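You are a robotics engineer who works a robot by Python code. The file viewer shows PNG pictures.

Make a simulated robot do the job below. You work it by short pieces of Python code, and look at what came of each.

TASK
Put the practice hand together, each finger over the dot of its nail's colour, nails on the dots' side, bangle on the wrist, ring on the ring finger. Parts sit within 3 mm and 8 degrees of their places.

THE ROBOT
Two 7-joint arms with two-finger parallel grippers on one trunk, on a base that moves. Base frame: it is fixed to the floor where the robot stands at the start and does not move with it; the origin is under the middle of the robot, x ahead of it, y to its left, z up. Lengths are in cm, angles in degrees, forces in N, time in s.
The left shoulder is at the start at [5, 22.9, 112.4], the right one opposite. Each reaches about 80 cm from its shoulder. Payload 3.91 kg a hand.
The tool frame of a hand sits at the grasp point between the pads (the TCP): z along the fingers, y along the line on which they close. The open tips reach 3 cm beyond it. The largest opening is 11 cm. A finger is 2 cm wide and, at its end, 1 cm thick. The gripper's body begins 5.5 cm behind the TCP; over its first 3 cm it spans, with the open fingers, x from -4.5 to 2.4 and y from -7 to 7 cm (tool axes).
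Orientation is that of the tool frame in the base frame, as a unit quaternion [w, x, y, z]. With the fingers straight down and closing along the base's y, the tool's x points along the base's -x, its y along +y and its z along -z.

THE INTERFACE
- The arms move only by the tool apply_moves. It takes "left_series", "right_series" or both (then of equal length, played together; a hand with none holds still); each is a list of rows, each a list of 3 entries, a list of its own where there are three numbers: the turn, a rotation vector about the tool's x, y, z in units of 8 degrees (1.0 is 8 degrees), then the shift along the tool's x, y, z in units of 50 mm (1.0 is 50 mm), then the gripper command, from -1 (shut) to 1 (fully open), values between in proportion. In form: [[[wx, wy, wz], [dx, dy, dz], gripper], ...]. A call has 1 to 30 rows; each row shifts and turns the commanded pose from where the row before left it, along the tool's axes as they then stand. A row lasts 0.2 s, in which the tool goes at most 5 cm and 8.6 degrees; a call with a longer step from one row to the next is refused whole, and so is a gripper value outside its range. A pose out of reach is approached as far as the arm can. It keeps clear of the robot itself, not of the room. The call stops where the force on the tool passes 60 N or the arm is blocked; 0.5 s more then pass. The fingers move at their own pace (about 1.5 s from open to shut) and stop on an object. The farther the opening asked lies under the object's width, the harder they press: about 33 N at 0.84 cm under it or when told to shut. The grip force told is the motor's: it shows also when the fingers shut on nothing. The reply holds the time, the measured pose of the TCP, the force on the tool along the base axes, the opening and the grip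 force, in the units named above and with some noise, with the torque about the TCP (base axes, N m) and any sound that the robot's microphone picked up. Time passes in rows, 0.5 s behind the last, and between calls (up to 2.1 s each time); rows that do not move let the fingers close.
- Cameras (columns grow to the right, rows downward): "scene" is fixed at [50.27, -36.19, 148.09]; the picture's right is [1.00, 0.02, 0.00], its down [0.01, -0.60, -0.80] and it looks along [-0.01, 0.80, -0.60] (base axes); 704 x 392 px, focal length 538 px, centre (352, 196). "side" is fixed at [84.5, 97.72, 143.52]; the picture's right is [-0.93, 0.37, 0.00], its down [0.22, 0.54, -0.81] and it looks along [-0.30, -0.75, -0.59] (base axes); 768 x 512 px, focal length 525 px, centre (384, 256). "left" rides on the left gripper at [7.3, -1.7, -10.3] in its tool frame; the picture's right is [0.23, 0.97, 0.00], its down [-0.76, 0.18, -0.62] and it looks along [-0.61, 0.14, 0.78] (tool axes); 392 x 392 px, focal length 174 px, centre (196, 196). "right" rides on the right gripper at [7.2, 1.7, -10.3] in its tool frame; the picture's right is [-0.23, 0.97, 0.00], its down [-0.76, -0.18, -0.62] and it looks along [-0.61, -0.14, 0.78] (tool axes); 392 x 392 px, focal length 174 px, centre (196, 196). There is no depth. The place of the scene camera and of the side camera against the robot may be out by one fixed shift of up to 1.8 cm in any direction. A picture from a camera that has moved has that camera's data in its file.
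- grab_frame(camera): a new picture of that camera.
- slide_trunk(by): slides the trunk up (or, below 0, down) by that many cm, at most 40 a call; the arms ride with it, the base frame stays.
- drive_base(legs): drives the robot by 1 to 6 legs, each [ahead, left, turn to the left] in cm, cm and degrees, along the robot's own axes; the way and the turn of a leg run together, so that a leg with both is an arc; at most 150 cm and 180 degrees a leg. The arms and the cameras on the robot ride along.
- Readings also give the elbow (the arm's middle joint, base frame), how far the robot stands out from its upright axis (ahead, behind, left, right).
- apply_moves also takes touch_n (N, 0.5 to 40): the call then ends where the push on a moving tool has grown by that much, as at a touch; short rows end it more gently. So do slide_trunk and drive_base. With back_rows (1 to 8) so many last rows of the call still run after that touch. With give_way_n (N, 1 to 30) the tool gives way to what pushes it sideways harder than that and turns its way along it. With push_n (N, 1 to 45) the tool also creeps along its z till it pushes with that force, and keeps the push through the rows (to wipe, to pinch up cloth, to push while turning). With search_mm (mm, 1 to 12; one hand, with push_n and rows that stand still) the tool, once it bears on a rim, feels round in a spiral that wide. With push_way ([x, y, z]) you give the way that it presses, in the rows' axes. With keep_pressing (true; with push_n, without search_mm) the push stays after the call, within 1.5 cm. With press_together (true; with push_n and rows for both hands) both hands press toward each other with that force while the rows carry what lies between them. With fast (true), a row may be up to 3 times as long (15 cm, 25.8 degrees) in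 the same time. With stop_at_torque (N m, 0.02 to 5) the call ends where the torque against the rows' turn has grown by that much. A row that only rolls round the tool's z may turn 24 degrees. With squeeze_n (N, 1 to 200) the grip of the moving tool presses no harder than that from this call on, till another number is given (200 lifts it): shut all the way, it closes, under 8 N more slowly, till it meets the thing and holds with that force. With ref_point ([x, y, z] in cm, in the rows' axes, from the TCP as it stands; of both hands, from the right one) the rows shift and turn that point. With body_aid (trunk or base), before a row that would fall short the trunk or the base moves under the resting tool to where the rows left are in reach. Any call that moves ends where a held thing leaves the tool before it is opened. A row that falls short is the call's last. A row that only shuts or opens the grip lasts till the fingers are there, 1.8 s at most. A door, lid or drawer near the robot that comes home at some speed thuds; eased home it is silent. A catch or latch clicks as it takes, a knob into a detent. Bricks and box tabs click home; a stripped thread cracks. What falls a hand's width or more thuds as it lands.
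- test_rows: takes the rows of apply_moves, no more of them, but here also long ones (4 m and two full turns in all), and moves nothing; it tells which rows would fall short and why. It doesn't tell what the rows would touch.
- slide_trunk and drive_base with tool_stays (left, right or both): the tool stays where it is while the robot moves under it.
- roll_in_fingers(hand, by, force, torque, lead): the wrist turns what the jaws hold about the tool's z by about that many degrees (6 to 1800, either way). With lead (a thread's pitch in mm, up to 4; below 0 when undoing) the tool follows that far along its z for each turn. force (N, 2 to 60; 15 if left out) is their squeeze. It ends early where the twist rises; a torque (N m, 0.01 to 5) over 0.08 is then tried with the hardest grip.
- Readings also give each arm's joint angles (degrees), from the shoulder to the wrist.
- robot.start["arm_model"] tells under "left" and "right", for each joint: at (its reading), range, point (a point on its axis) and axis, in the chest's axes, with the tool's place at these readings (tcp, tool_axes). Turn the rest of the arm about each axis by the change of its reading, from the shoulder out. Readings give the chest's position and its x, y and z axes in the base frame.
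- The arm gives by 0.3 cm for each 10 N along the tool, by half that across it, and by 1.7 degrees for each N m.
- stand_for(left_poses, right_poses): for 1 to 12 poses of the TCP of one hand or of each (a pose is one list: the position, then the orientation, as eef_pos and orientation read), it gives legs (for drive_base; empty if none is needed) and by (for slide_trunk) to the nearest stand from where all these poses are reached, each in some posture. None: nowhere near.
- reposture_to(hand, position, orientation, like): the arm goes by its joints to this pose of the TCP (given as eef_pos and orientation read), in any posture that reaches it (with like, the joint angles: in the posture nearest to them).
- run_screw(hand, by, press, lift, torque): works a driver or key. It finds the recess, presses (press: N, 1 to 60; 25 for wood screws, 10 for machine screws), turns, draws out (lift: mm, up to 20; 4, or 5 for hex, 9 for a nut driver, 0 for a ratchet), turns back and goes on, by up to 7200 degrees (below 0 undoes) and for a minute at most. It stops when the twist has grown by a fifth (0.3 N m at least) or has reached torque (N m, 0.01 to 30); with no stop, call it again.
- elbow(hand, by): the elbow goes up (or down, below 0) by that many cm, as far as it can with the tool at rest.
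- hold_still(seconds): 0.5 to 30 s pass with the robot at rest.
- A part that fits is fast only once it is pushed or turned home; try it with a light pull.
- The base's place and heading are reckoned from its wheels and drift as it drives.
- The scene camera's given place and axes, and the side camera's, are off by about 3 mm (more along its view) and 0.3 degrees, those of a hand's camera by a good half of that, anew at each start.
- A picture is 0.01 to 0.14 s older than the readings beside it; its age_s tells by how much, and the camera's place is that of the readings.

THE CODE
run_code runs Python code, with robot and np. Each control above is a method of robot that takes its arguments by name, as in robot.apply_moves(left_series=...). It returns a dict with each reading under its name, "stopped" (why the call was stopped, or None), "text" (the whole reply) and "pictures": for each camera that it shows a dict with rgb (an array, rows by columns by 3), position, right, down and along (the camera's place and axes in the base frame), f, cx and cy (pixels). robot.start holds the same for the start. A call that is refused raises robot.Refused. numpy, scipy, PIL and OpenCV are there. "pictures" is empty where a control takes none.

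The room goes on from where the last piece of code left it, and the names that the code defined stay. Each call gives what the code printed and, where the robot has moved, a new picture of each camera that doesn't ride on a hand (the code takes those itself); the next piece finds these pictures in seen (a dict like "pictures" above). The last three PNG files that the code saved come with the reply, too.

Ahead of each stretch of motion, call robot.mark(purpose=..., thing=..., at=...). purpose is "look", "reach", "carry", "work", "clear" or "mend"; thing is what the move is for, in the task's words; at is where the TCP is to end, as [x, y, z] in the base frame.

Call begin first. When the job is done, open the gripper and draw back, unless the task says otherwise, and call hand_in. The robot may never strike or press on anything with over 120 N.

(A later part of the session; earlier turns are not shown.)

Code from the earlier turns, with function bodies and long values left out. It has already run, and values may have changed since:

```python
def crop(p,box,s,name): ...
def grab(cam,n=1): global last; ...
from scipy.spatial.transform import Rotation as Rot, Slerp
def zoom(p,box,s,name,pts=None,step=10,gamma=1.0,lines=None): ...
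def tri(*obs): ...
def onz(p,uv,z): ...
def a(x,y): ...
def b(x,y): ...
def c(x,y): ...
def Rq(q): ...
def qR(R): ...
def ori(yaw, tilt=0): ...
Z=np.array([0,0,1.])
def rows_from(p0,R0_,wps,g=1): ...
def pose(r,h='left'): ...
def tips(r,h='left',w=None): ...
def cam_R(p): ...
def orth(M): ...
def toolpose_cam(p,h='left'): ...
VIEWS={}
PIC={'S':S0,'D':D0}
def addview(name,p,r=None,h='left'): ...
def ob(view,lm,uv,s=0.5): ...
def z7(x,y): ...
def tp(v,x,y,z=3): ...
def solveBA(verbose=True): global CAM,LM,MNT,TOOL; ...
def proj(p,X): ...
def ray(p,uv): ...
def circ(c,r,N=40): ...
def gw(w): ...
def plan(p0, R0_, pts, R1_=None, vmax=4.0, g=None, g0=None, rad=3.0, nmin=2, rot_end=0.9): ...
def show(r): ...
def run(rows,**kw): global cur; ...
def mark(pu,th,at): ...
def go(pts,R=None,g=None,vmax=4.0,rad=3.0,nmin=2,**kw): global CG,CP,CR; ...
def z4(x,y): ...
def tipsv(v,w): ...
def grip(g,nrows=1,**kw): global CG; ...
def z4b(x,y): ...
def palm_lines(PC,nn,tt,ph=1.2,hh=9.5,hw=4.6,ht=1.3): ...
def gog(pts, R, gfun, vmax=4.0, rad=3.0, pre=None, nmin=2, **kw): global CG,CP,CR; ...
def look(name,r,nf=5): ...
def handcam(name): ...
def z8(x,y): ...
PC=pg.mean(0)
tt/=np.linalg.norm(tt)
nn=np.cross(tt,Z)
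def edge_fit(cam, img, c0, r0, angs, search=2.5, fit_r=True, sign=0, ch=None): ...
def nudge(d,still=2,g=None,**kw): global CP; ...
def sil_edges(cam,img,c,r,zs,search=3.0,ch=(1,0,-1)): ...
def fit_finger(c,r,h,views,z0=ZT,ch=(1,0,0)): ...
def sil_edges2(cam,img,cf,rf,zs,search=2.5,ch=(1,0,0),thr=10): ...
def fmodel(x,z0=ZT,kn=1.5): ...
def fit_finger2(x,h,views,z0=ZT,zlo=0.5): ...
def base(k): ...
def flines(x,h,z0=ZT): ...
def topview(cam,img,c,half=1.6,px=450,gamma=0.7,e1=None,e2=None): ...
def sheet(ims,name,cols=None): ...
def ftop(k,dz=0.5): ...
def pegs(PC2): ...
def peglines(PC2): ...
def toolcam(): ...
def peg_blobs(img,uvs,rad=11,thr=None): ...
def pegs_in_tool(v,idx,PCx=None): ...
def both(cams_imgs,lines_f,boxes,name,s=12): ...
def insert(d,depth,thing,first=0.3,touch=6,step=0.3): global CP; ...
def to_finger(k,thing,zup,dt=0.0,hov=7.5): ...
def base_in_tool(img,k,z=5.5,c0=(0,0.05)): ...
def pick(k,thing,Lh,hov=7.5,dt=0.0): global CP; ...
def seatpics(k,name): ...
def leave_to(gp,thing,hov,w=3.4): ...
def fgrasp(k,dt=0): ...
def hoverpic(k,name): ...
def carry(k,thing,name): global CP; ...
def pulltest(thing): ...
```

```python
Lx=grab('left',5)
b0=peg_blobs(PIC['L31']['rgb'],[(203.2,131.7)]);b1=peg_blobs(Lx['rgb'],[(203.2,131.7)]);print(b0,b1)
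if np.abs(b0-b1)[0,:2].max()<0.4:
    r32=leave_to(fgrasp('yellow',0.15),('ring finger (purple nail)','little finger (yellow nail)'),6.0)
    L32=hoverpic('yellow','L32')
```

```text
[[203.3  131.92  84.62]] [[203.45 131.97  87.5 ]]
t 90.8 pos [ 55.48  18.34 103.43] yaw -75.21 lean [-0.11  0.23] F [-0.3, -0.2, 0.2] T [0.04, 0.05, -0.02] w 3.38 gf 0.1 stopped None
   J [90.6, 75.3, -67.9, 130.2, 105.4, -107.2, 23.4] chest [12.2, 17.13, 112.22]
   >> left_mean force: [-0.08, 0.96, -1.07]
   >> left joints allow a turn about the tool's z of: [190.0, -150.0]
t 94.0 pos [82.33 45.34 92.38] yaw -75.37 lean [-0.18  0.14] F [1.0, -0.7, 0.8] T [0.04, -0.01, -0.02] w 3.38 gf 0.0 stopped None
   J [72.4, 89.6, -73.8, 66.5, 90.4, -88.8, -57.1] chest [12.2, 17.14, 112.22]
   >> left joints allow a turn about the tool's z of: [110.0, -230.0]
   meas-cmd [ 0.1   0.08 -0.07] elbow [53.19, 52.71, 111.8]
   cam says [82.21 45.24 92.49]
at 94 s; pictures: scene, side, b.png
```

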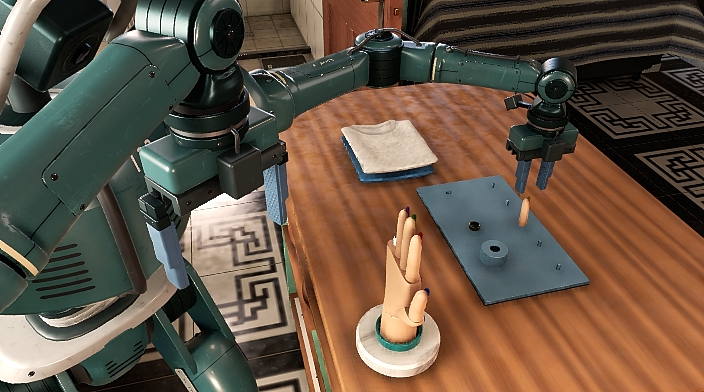

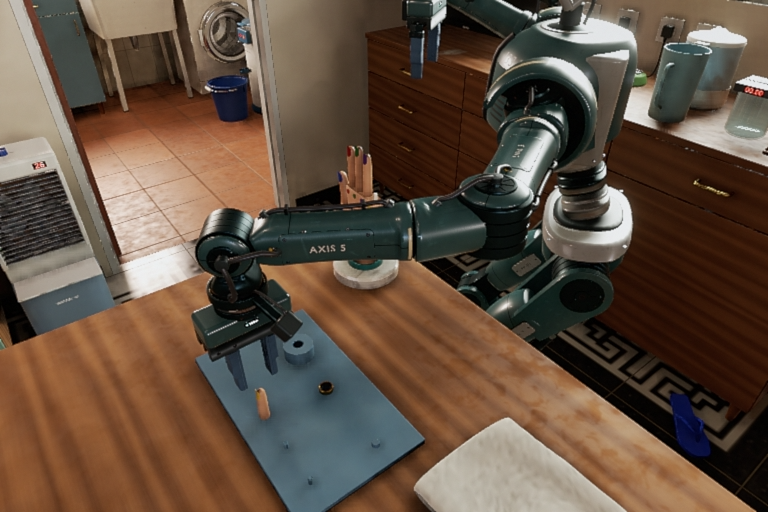

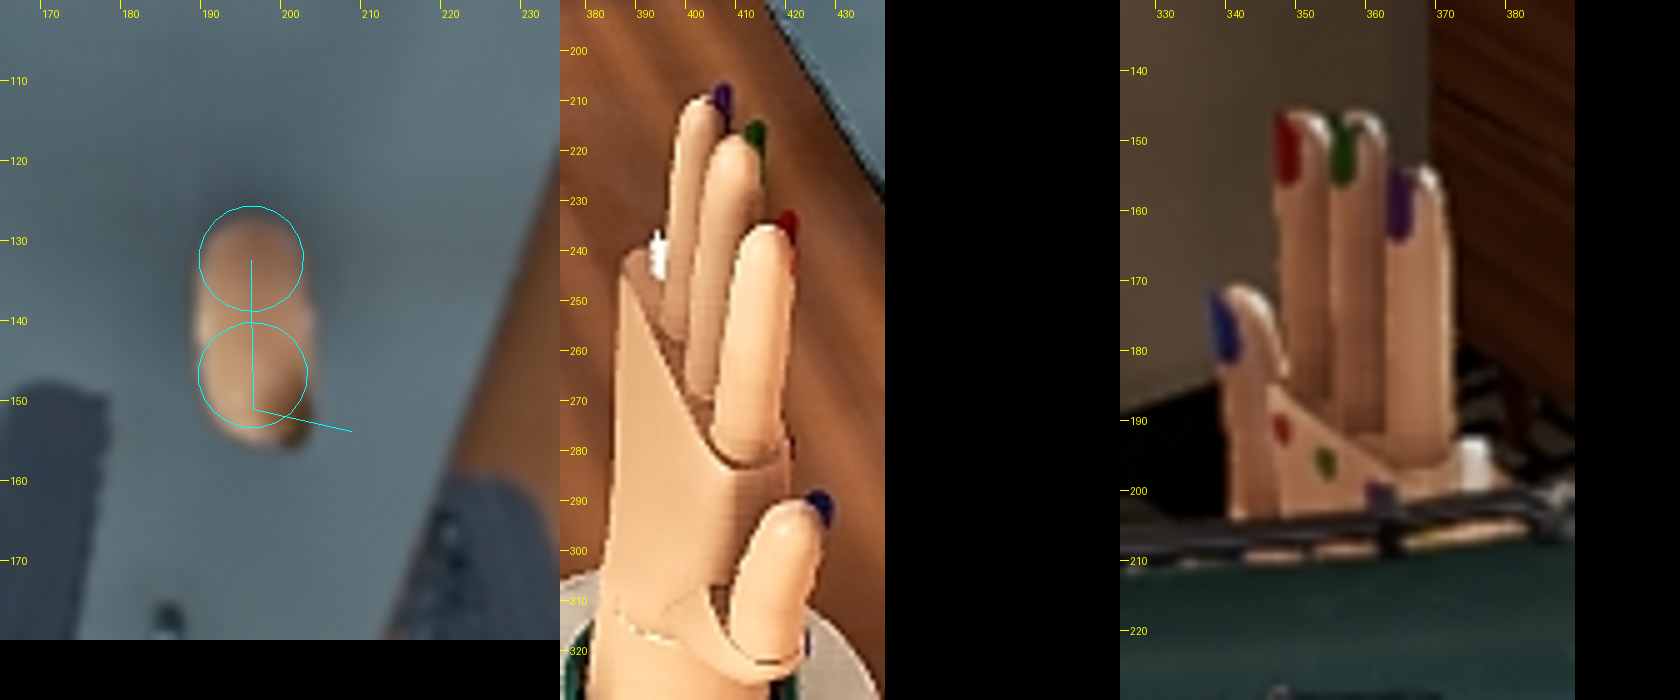

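```python
pick('yellow','little finger (yellow nail)',L32,hov=6.0,dt=0.18)
```

```text
corr [ 0.01 -0.15  0.  ]
t 95.3 pos [82.22 45.21 86.47] yaw -75.21 lean [-0.11  0.23] F [0.2, -1.1, -0.3] T [0.02, 0.05, -0.02] w 3.38 gf 0.1 stopped None
   J [65.6, 88.2, -78.3, 65.4, 94.6, -78.3, -57.2] chest [12.2, 17.14, 112.22]
   >> left joints allow a turn about the tool's z of: [110.0, -230.0]
   meas-cmd [-0.02  0.1   0.02]
t 96.7 pos [82.23 45.22 86.47] yaw -75.21 lean [0.05 0.25] F [3.1, 0.8, 0.1] T [0.03, -0.16, 0.01] w 1.35 gf 19.8 stopped None
   J [65.5, 88.4, -78.3, 65.8, 94.5, -78.0, -57.0] chest [12.23, 17.14, 112.22]
   >> left_mean force: [0.39, 0.13, 0.33]
   >> left joints allow a turn about the tool's z of: [110.0, -230.0]
before (array([-0.16,  0.18,  5.5 ]), np.float64(0.785), np.float64(0.006)) held (array([-0.13,  0.1 ,  5.5 ]), np.float64(0.774), np.float64(0.009))
at 97 s; pictures: scene, side, a.png
```

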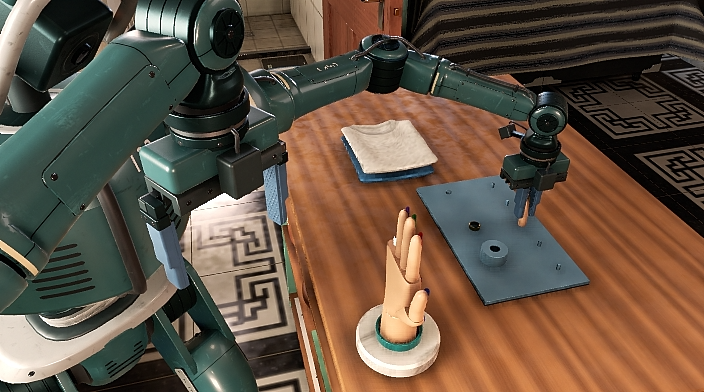

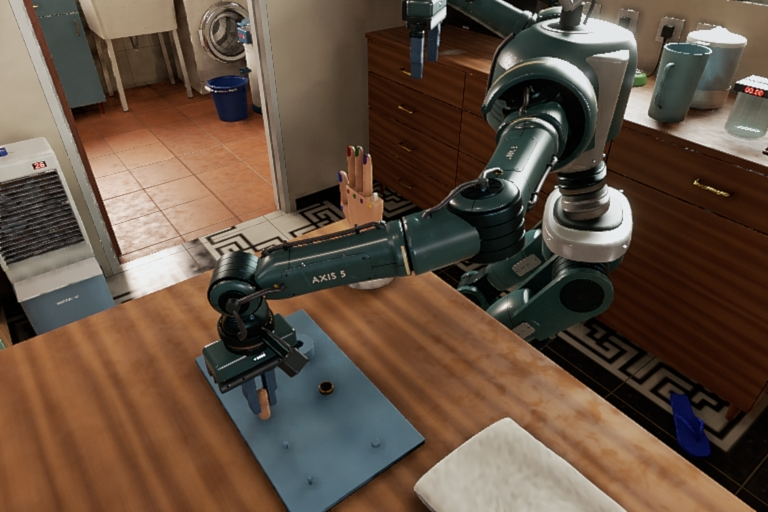

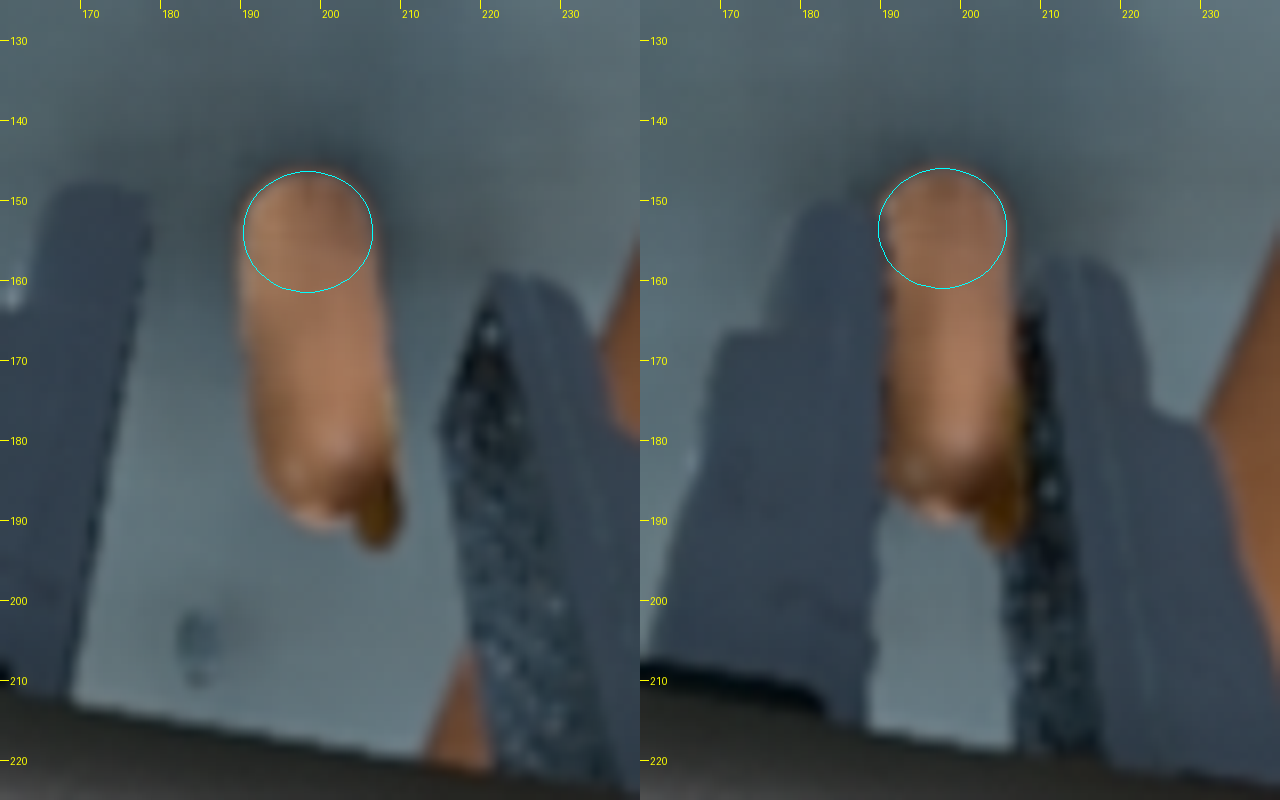

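```python
X=carry('yellow','little finger (yellow nail)','L34')
def stand_rel(v):
    C_=handcam(v);e=edge_fit(C_,PIC[v]['rgb'],np.array([55.76,17.17,82.1]),6.5,np.r_[np.arange(-30,40,3),np.arange(150,240,3)],sign=-1,ch=[0,0,1]);return e
for v in('L20','L26','L30','L34'): print(v,stand_rel(v),VIEWS[v][1])
zoom(PIC['L34'],(175,120,225,200),12,'c.png',gamma=0.8)
```

```text
every row is in reach
t 100.1 pos [ 54.81  20.85 105.33] yaw -75.14 lean [-0.11  0.23] F [0.2, -0.5, -0.1] T [-0.03, -0.03, 0.02] w 1.35 gf 19.9 stopped None
   J [84.0, 78.5, -55.5, 132.0, 109.2, -111.9, 23.0] chest [12.25, 17.12, 112.26]
   >> left joints allow a turn about the tool's z of: [190.0, -150.0]
   meas-cmd [ 0.    0.13 -0.01]
[56.87, 48.41, 112.71]
   cam says [ 54.74  20.64 105.29]
held [-0.13  0.1   5.5 ]
L20 (array([55.78, 17.11, 82.1 ]), np.float64(6.539), np.float64(0.016)) [ 56.62  13.59 105.38]
L26 (array([55.74, 17.27, 82.1 ]), np.float64(6.514), np.float64(0.018)) [ 55.89  16.13 105.16]
L30 (array([55.73, 17.12, 82.1 ]), np.float64(6.532), np.float64(0.016)) [ 55.28  18.52 105.68]
L34 (array([55.72, 17.21, 82.1 ]), np.float64(6.537), np.float64(0.019)) [ 54.78  20.74 105.31]
at 100 s; pictures: scene, side, a.png, b.png, c.png
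```

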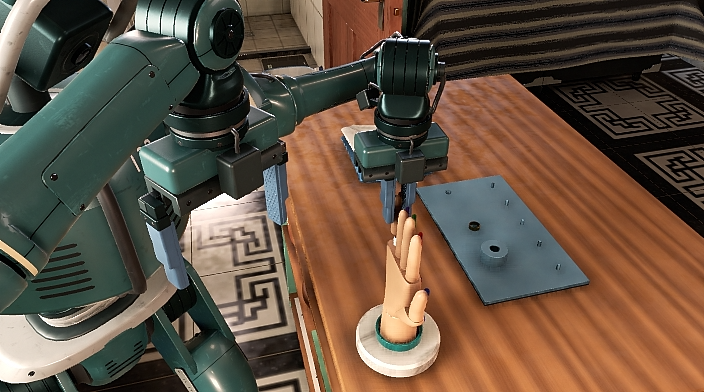

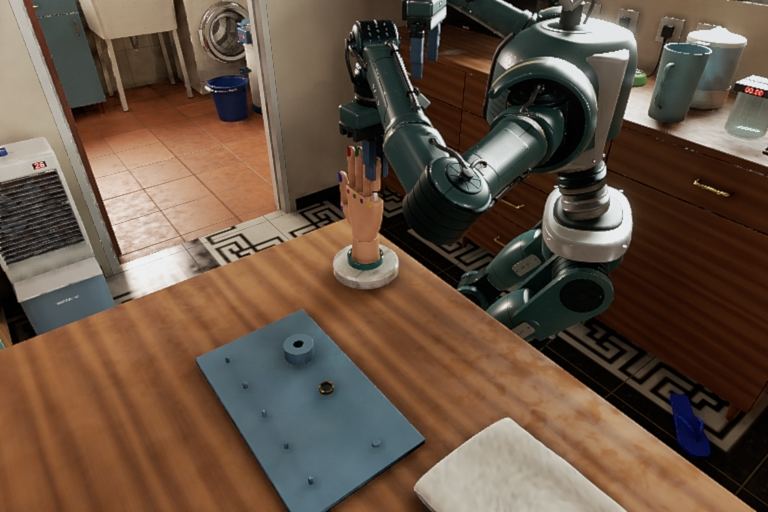

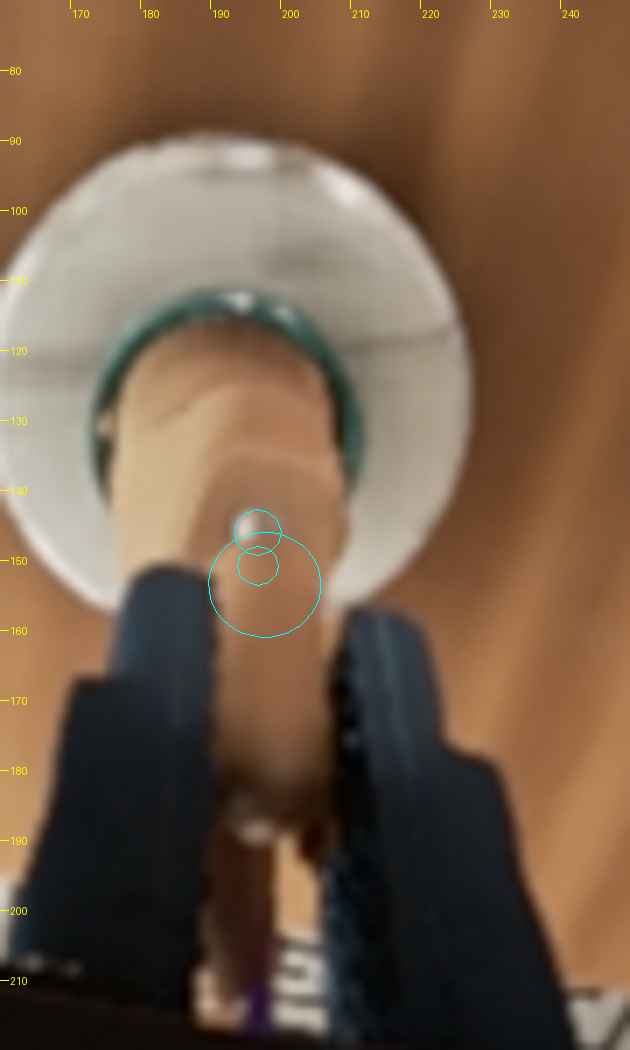

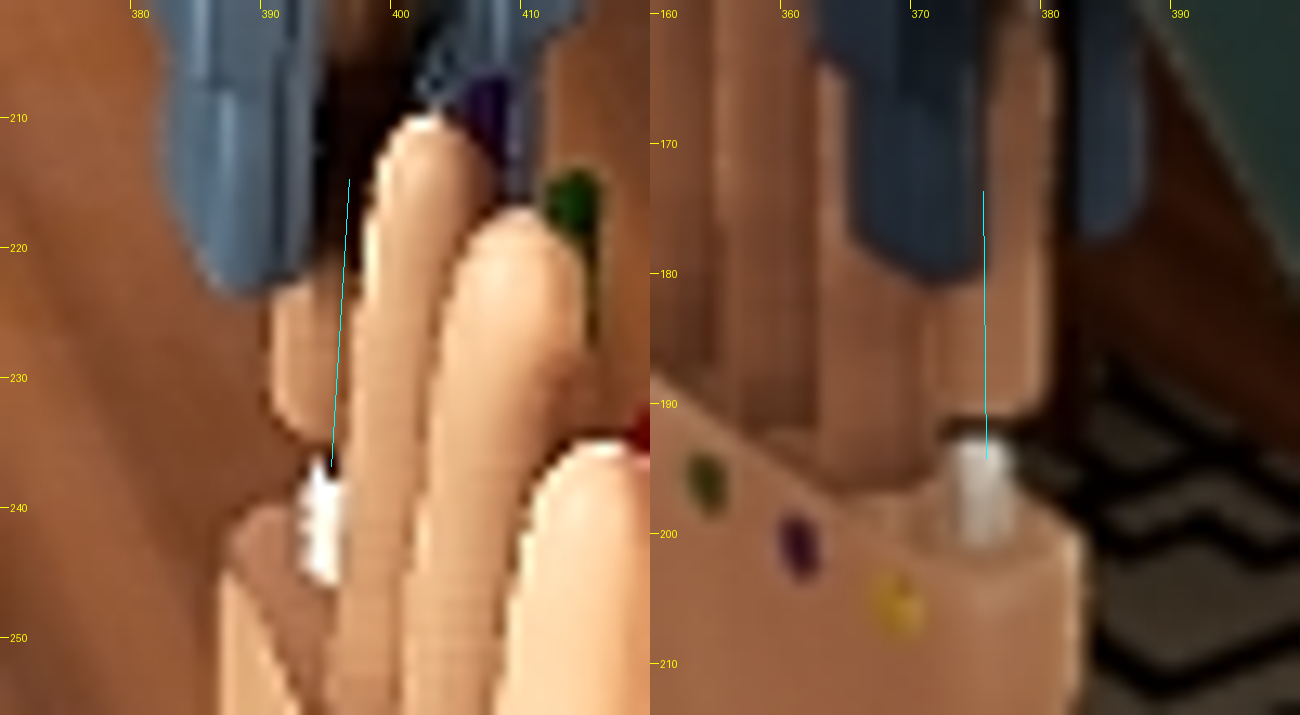

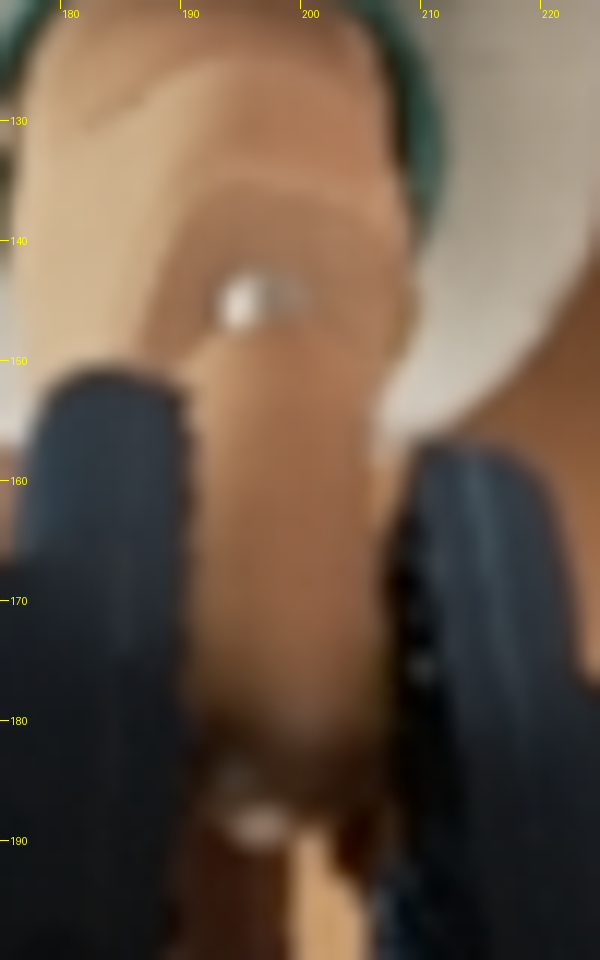

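```python
CP=np.array([54.79,20.73,105.32])
r35=insert(-nn*0.02-tt*0.11,2.65,'little finger (yellow nail)',touch=8)
seatpics('yellow','L35')
```

```text
t 102.7 pos [ 54.81  20.65 103.16] yaw -75.14 lean [-0.25  0.05] F [0.4, -0.1, 1.3] T [-0.02, -0.01, -0.04] w 1.35 gf 20.2 stopped stopped in row 9 (left hand): the force on the tool changed by as much as was asked; the commanded pose now lies on the row's line, as far along as the tool got
   J [80.7, 80.0, -57.1, 133.5, 105.9, -108.3, 21.7] chest [12.25, 17.12, 112.25]
   >> left joints allow a turn about the tool's z of: [190.0, -150.0]
   >> heard: snap
   >> stopped in row 9 (left hand): the force on the tool changed by as much as was asked; the commanded pose now lies on the row's line, as far along as the tool got
   cam says [ 54.7   20.6  103.01]
at 103 s; pictures: scene, side, c.png
```

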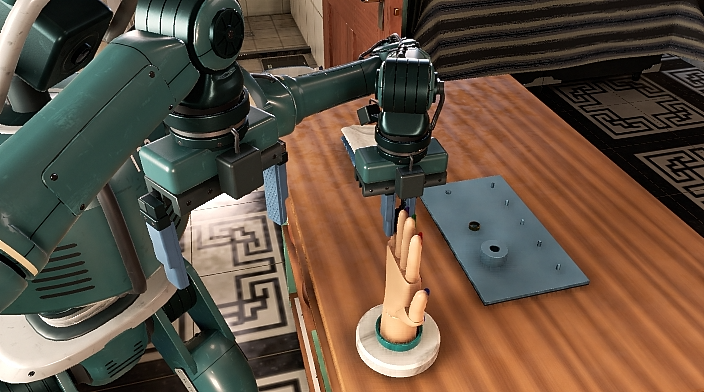

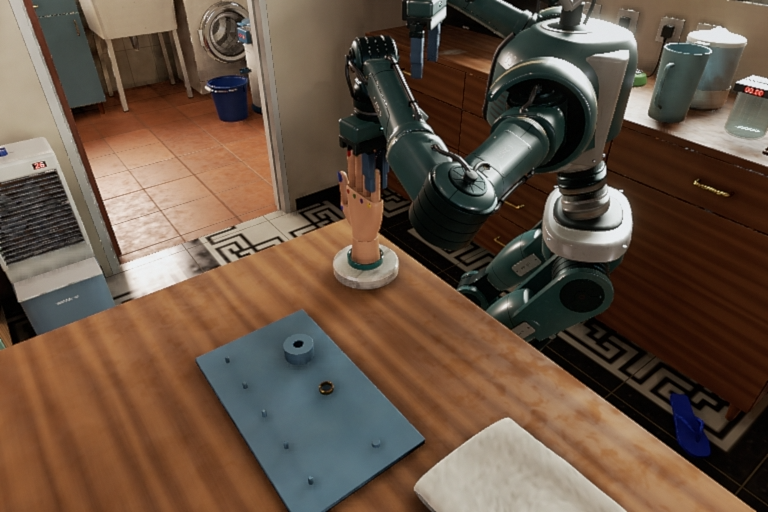

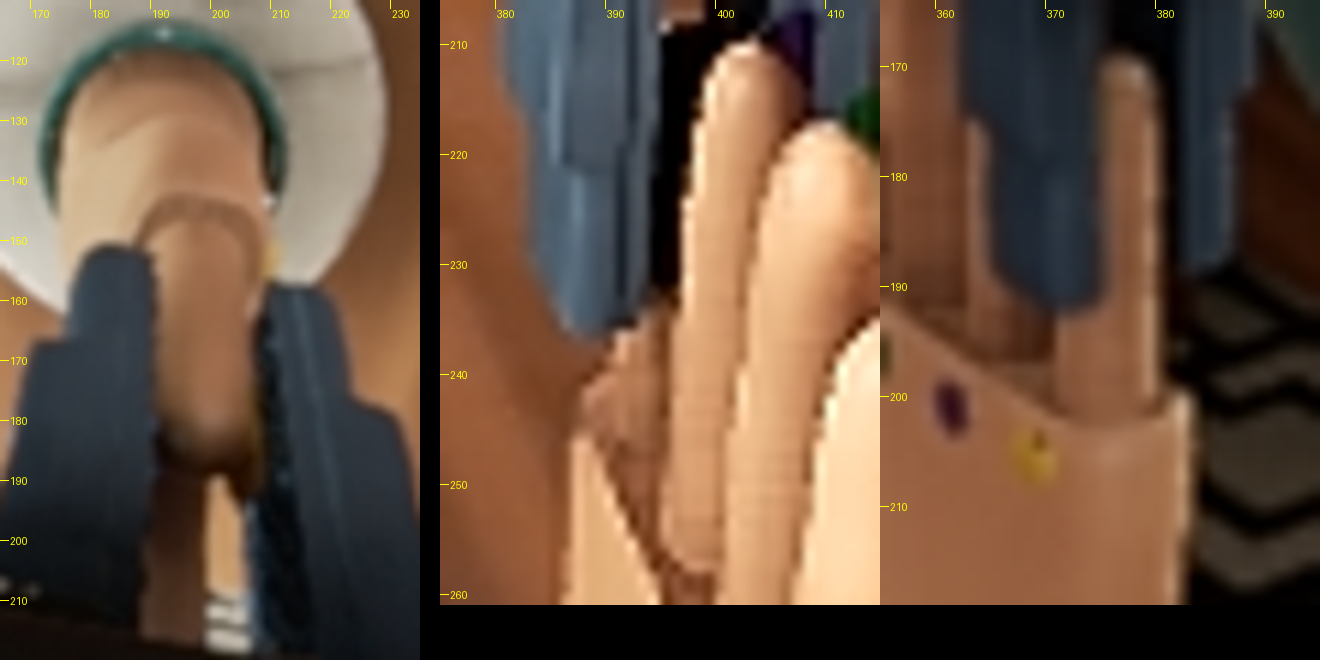

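```python
mark('work','little finger (yellow nail)',CP)
r=nudge([0,0,0.12],still=3);ok=r['left_mean force'][2]<-1.0 and 'pop' not in r['text']
G2=ori(-75.1,12)
if ok:
    rg=np.array([72.64,44.08,84.2])+tt*0.33
    w1=CP+tt*6+Z*1.5
    mark('clear','little finger (yellow nail)',w1)
    grip(gw(3.8))
    mark('reach','ring',rg)
    r36=gog([w1,rg+Z*11-nn*1-tt*1,rg+Z*3.0],G2,lambda p:gw(3.8),rad=[3,6])
    L36=look('L36',r36);S36=grab('scene',5);D36=grab('side',5);R36=grab('right',4)
    zoom(L36,(165,115,235,185),13,'a.png',gamma=0.7,lines=[proj(handcam('L36'),circ([72.64,44.08,z],1.15)) for z in(80.9,81.55)])
    sheet([zoom(S36,(375,190,440,330),6,'b.png'),zoom(D36,(325,130,395,230),8,'b.png')],'b.png')
```

```text
t 103.5 pos [ 54.82  20.65 103.16] yaw -75.14 lean [-0.09  0.07] F [0.2, -0.6, -2.9] T [-0.06, 0.06, -0.04] w 1.35 gf 19.9 stopped None
   J [80.7, 80.0, -57.1, 133.5, 105.9, -108.3, 21.7] chest [12.27, 17.12, 112.25]
   >> left_mean force: [0.2, -0.07, -2.61]
   >> left joints allow a turn about the tool's z of: [190.0, -150.0]
t 104.3 pos [ 54.98  20.69 103.18] yaw -75.14 lean [-0.09  0.07] F [-0.4, -1.0, -0.3] T [-0.01, -0.02, 0.02] w 3.74 gf 0.0 stopped None
   J [80.8, 79.9, -57.0, 133.4, 106.0, -108.4, 21.7] chest [12.25, 17.12, 112.26]
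   >> left_mean force: [-0.25, -0.25, -1.28]
   >> left joints allow a turn about the tool's z of: [190.0, -150.0]
t 107.1 pos [72.56 44.43 87.26] yaw -75.06 lean [  3.15 -11.61] F [-0.3, 0.5, -0.3] T [-0.01, -0.01, 0.0] w 3.74 gf 0.0 stopped None
   J [75.9, 109.3, -93.1, 94.2, 103.7, -65.7, -53.1] chest [12.26, 17.12, 112.28]
   >> left joints allow a turn about the tool's z of: [120.0, -230.0]
   meas-cmd [0.   0.03 0.06] elbow [44.87, 58.82, 114.03]
   cam says [72.44 44.3  87.16]
at 107 s; pictures: scene, side, a.png, b.png
```

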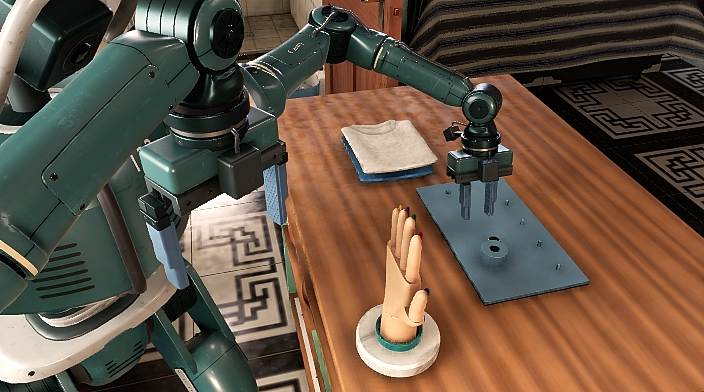

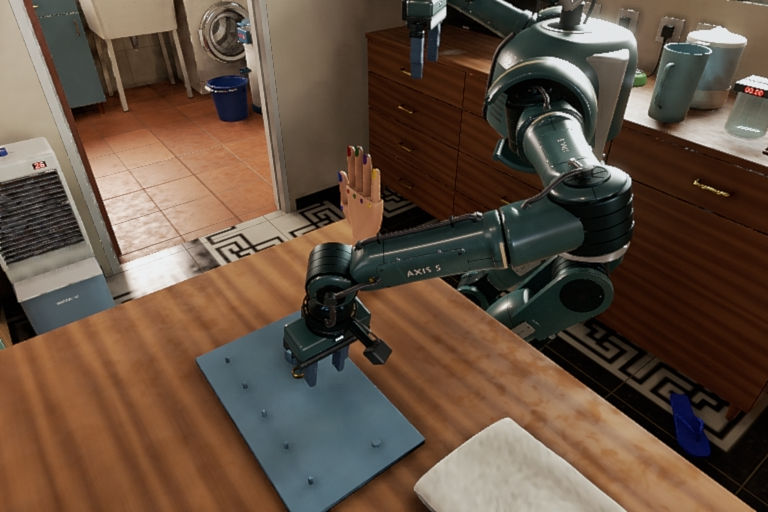

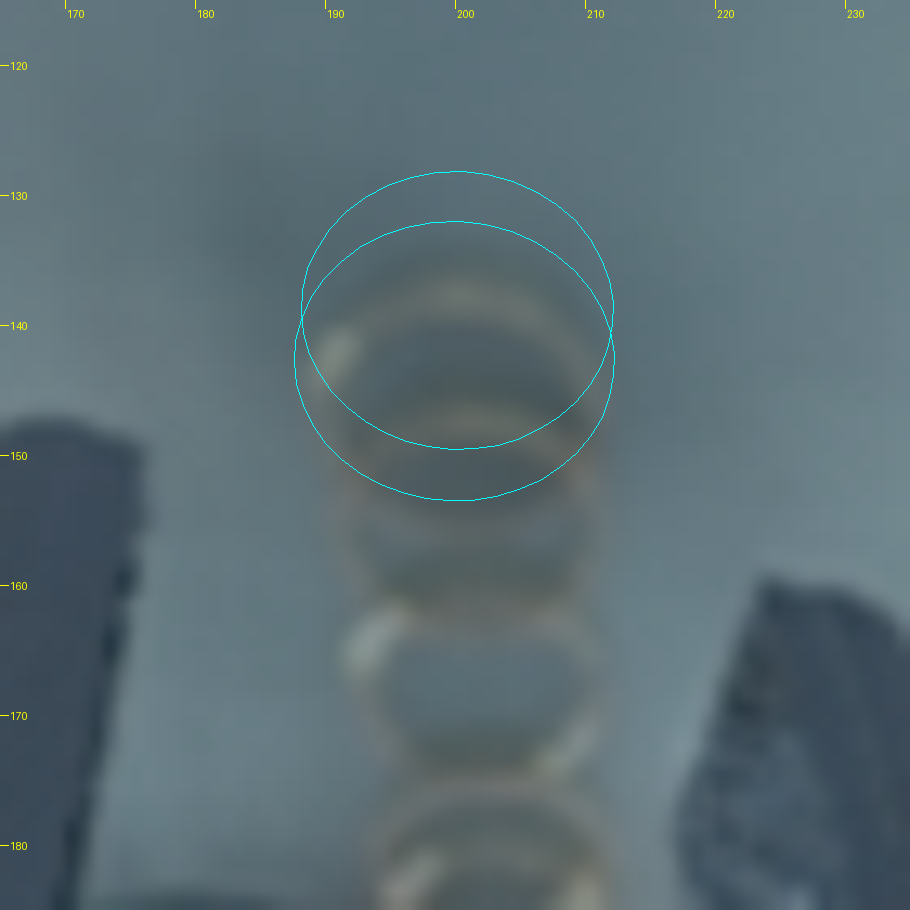

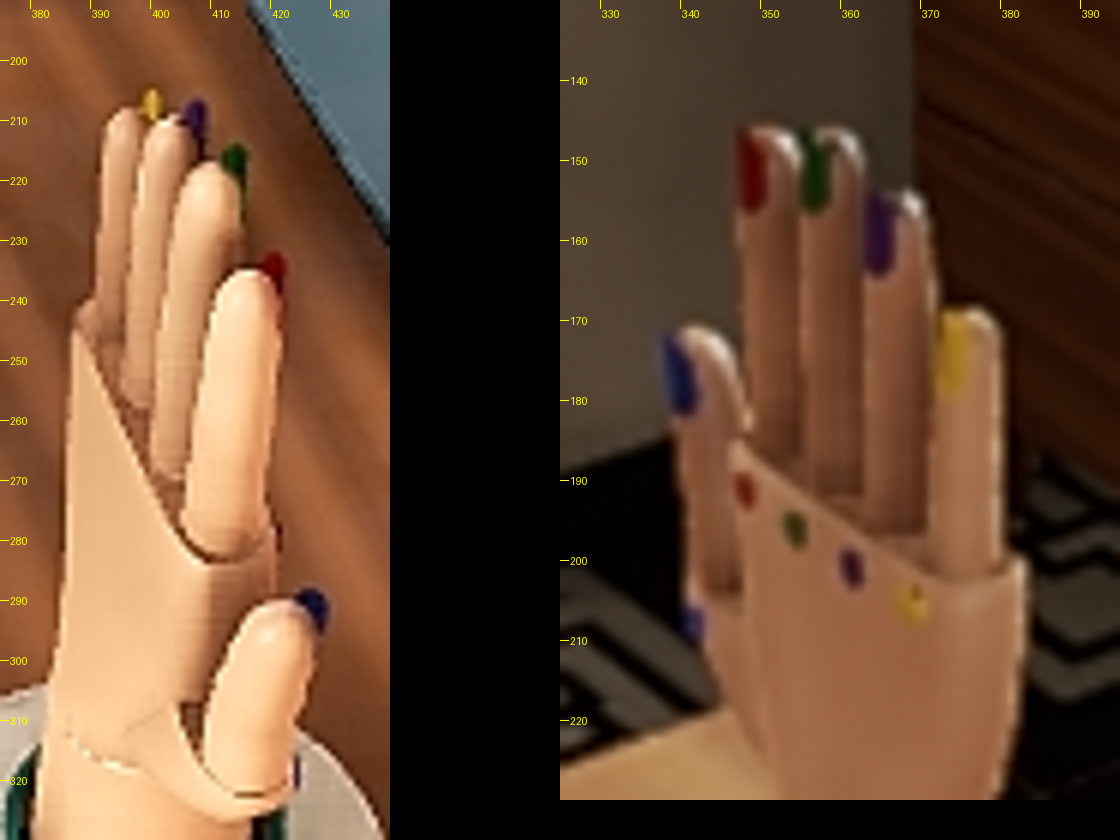

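```python
La=grab('left',1);S37=grab('scene',4);D37=grab('side',4);Lb=grab('left',4);print(last['text'],Lb['age_s'])
sheet([zoom(La,(150,120,260,230),6,'a.png',gamma=0.7),zoom(Lb,(150,120,260,230),6,'a.png',gamma=0.7)],'a.png')
sheet([zoom(S37,(455,200,525,275),10,'b.png',gamma=0.8),zoom(D37,(270,330,350,400),10,'b.png',gamma=0.8)],'b.png')
```

```text
taken 0.049
at 107 s; pictures: a.png, b.png
```

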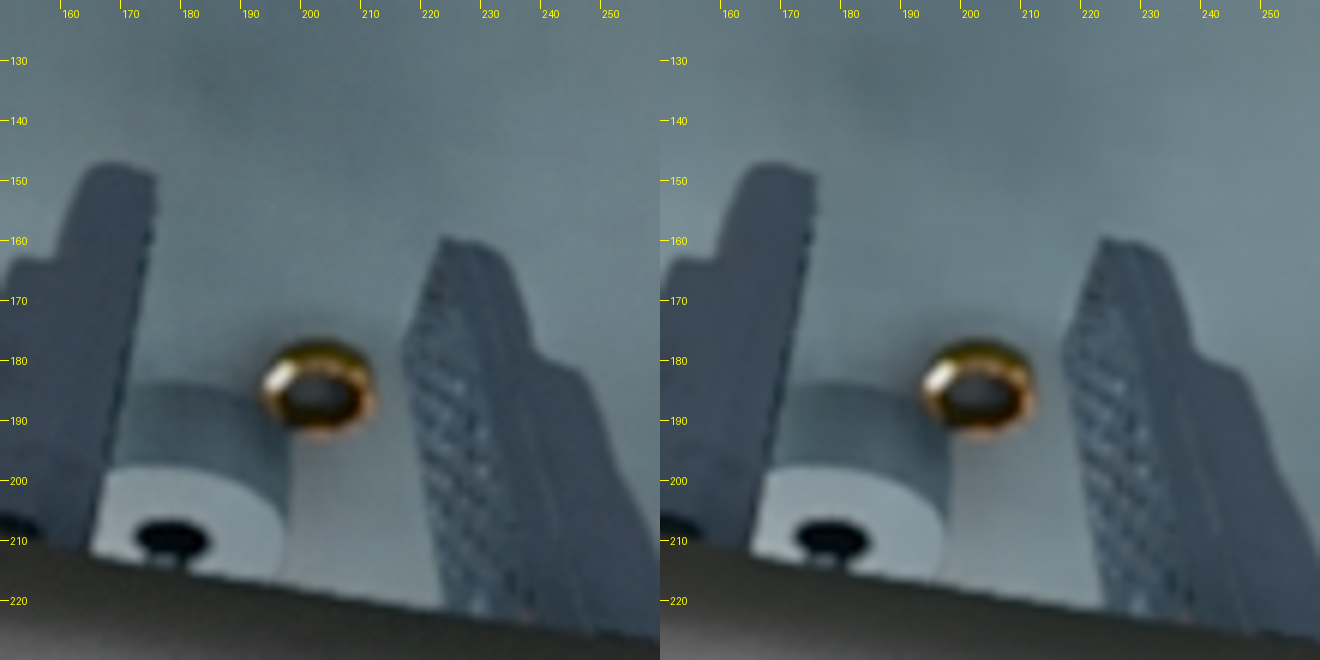

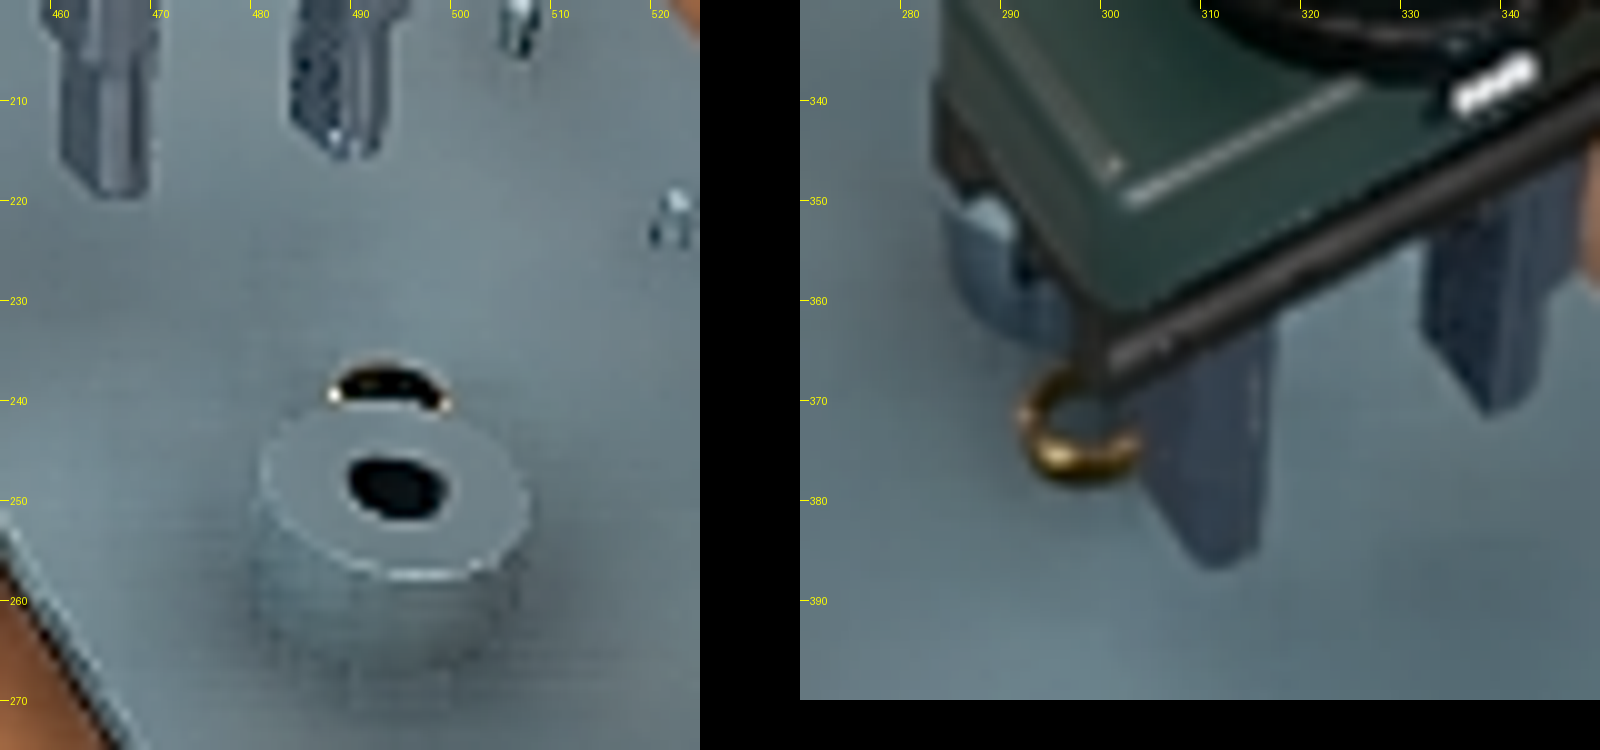

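```python
addview('L37',Lb,r36);C_=handcam('L37')
X,res=tri((C_,(203.0,184.8)),(CAM['D'],(298.8,372.6)),(CAM['S'],(494.0,241.4)));print(X,res)
Xr=onz(C_,(203.0,184.8),81.22);Xh=onz(C_,(178.6,210.0),83.25)
print('ring',Xr,'holder',Xh,PC,'rel n,t',(Xr-PC)@nn,(Xr-PC)@tt,(Xr-Xh)@nn,(Xr-Xh)@tt,'moved',np.linalg.norm((Xr-LM['ring'])[:2]))
def jaw_clear(Gx,tcp,w):
    best=9
    for s in(1,-1):
        for x in np.linspace(-1,1,5):
            for dy in np.linspace(0,1,3):
                for z in np.linspace(-0.5,3,8):
                    th_=1.0 if z>0.7 else 1.6
                    p=tcp+Gx.apply([x,s*(w/2+dy*th_),z])
                    if p[2]<83.5: best=min(best,np.linalg.norm((p-PC)[:2])-2.42)
    return best
for dy in(0,-10,-20):
    Gx=ori(-75.1+dy,12);tcp=np.array([Xr[0],Xr[1],84.2])+Rot.from_euler('z',dy,degrees=True).apply(tt)*0.33
    print(dy,[round(jaw_clear(Gx,tcp,w),2) for w in(3.8,3.2,2.2)])
zoom(Lb,(160,160,230,225),13,'a.png',gamma=0.7,lines=[proj(C_,circ([Xr[0],Xr[1],z],1.15)) for z in(80.9,81.55)]+[proj(C_,circ([PC[0],PC[1],z],2.4)) for z in(80.85,83.25)])
```

```text
[75.58 39.44 81.38] [array([-0.1, -1.8]), array([ 0.1, -1.1]), array([ 0.8, -0.1])]
ring [75.83 39.02 81.22] holder [74.45 35.36 83.25] [74.42 35.36 93.6 ] rel n,t 2.2993619834929673 3.1837217710886234 2.273104294112489 3.1890783860986165 moved 5.9779625041682
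0 [np.float64(-0.51), np.float64(-0.5), np.float64(-0.5)]
-10 [np.float64(-0.15), np.float64(-0.16), np.float64(-0.16)]
-20 [np.float64(0.21), np.float64(0.14), np.float64(0.08)]
at 107 s; pictures: a.png
```

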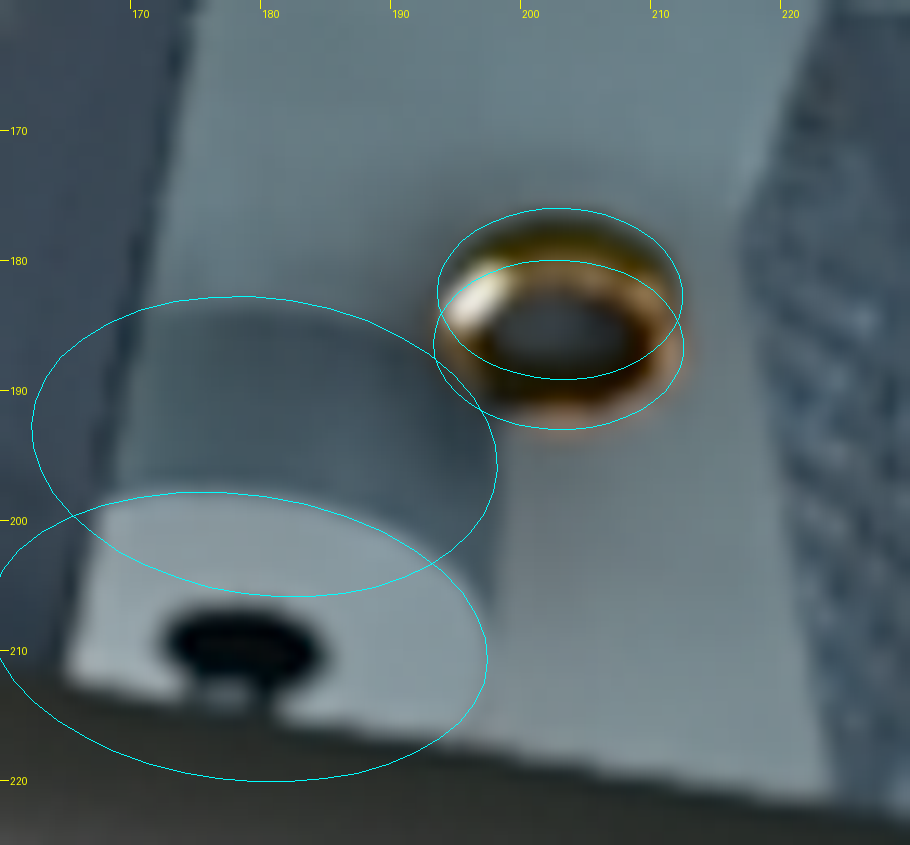

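```python
for cam,u0,u1 in(('D',(326.1,387.9),(298.7,372.4)),('S',(474.5,226.25),(494.0,241.5))):
    print(cam,LM['ring']+onz(CAM[cam],u1,81.27)-onz(CAM[cam],u0,81.27))
RG=np.array([75.78,39.12,0]);G3=ori(-75.1-34,12);t3=Rot.from_euler('z',-34,degrees=True).apply(tt);n3=np.cross(t3,Z)
rg=RG+Z*84.2+t3*0.33;print([round(jaw_clear(G3,rg,w),2) for w in(3.6,2.2)])
mark('mend','ring',rg)
CP=np.array([72.52,44.38,87.2])
r38=go([rg+Z*2.7+t3*0.55],G3,gw(3.6),vmax=3)
L38=look('L38',r38);C_=handcam('L38')
zoom(L38,(165,120,235,215),11,'a.png',gamma=0.7,lines=[proj(C_,circ([RG[0],RG[1],z],1.15)) for z in(80.95,81.6)]+[proj(C_,circ([PC[0],PC[1],z],2.4)) for z in(83.25,)])
zoom(L38,(180,125,220,165),20,'b.png',gamma=0.7,step=5)
```

```text
D [75.68 39.47 81.27]
S [75.54 39.58 81.27]
[np.float64(0.82), np.float64(0.5)]
t 109.1 pos [76.04 40.06 86.83] yaw -109.05 lean [ -4.11 -11.32] F [0.1, -1.3, 0.4] T [-0.01, -0.01, 0.01] w 3.74 gf 0.0 stopped None
   J [76.0, 96.2, -90.6, 82.4, 106.0, -74.6, -85.4] chest [12.25, 17.11, 112.28]
   >> left joints allow a turn about the tool's z of: [80.0, -250.0]
   meas-cmd [-0.03  0.11 -0.07]
   cam says [75.98 39.85 86.73]
at 109 s; pictures: scene, side, a.png, b.png
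```

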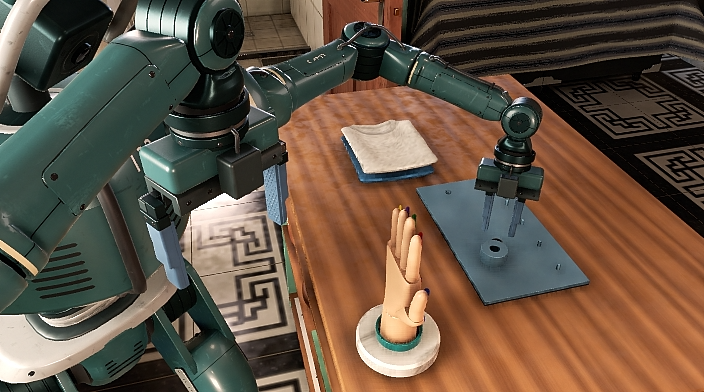

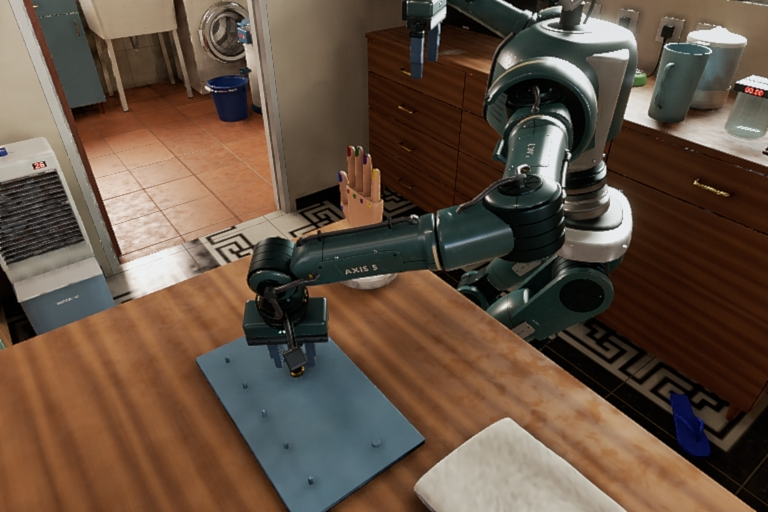

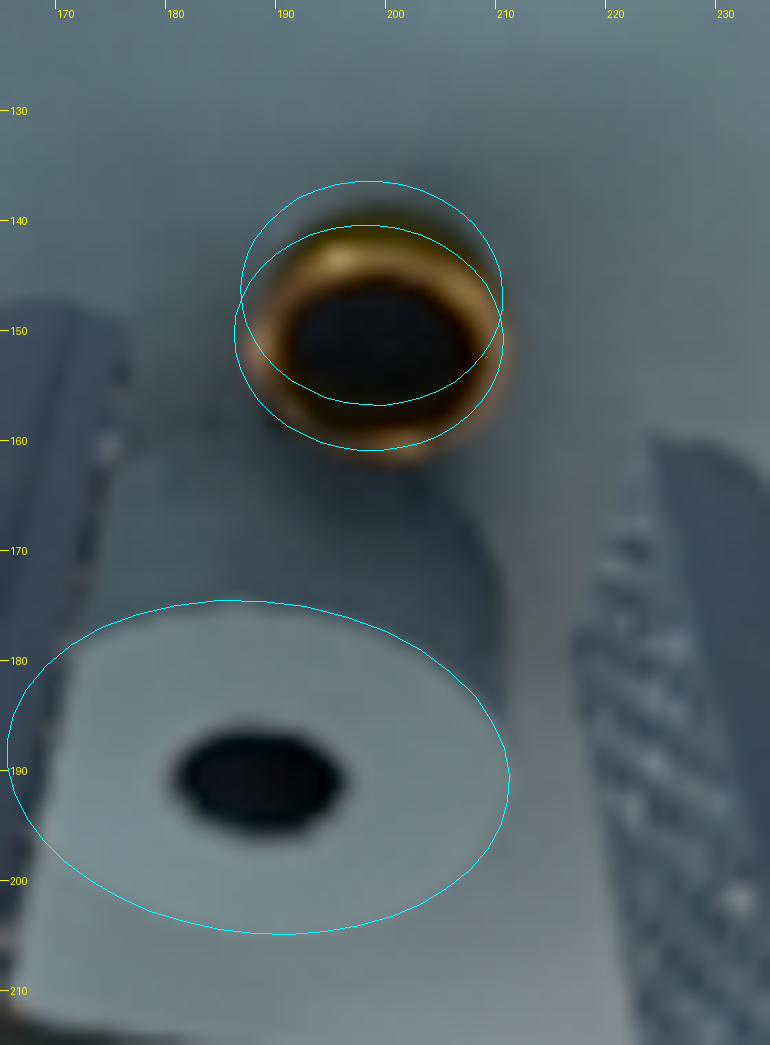

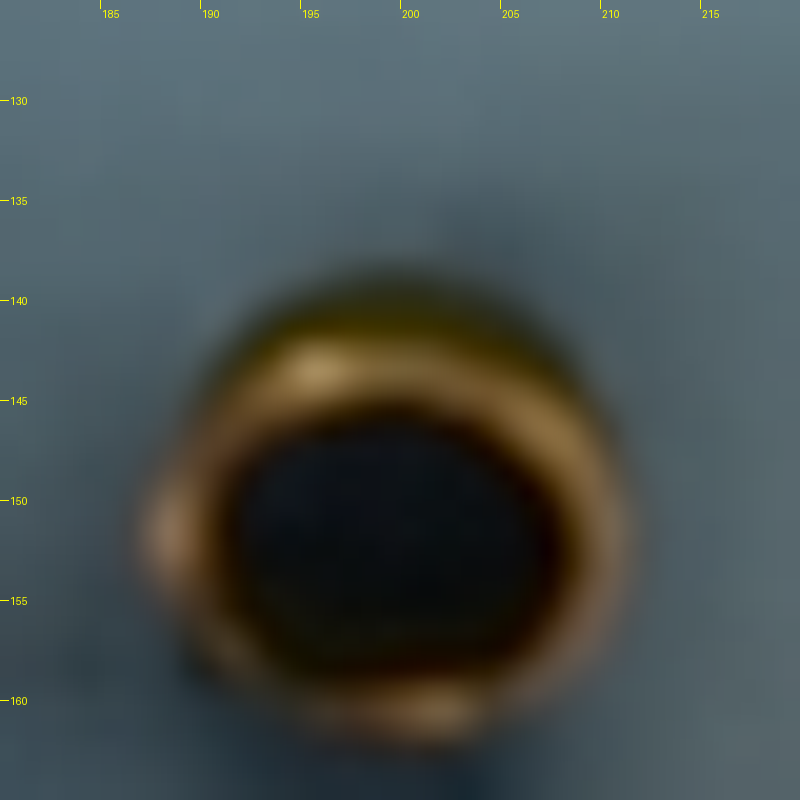

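```python
C_=handcam('L38');Xr=onz(C_,(199.3,152.2),81.6);print(Xr)
CP=VIEWS['L38'][1].copy();CP[2]=86.83
rg=np.array([Xr[0],Xr[1],84.2])+t3*0.33-n3*0.06
mark('reach','ring',rg)
r39=go([rg],G3,gw(3.6),vmax=0.5,touch_n=2.5)
L39=look('L39',r39)
zoom(L39,(165,130,235,200),12,'a.png',gamma=0.7,lines=[proj(handcam('L39'),circ([Xr[0],Xr[1],z],1.15)) for z in(80.95,81.6)])
```

```text
[75.85 39.01 81.6 ]
t 111.0 pos [76.15 39.54 84.11] yaw -109.05 lean [ -4.11 -11.32] F [0.3, 0.1, 0.0] T [0.01, 0.0, -0.01] w 3.74 gf 0.2 stopped None
   J [73.6, 94.4, -93.0, 81.2, 107.2, -70.0, -85.9] chest [12.26, 17.12, 112.28]
   >> left joints allow a turn about the tool's z of: [80.0, -250.0]
   meas-cmd [ 0.25  0.2  -0.09]
   cam says [76.12 39.48 84.17]
at 111 s; pictures: scene, side, a.png
```

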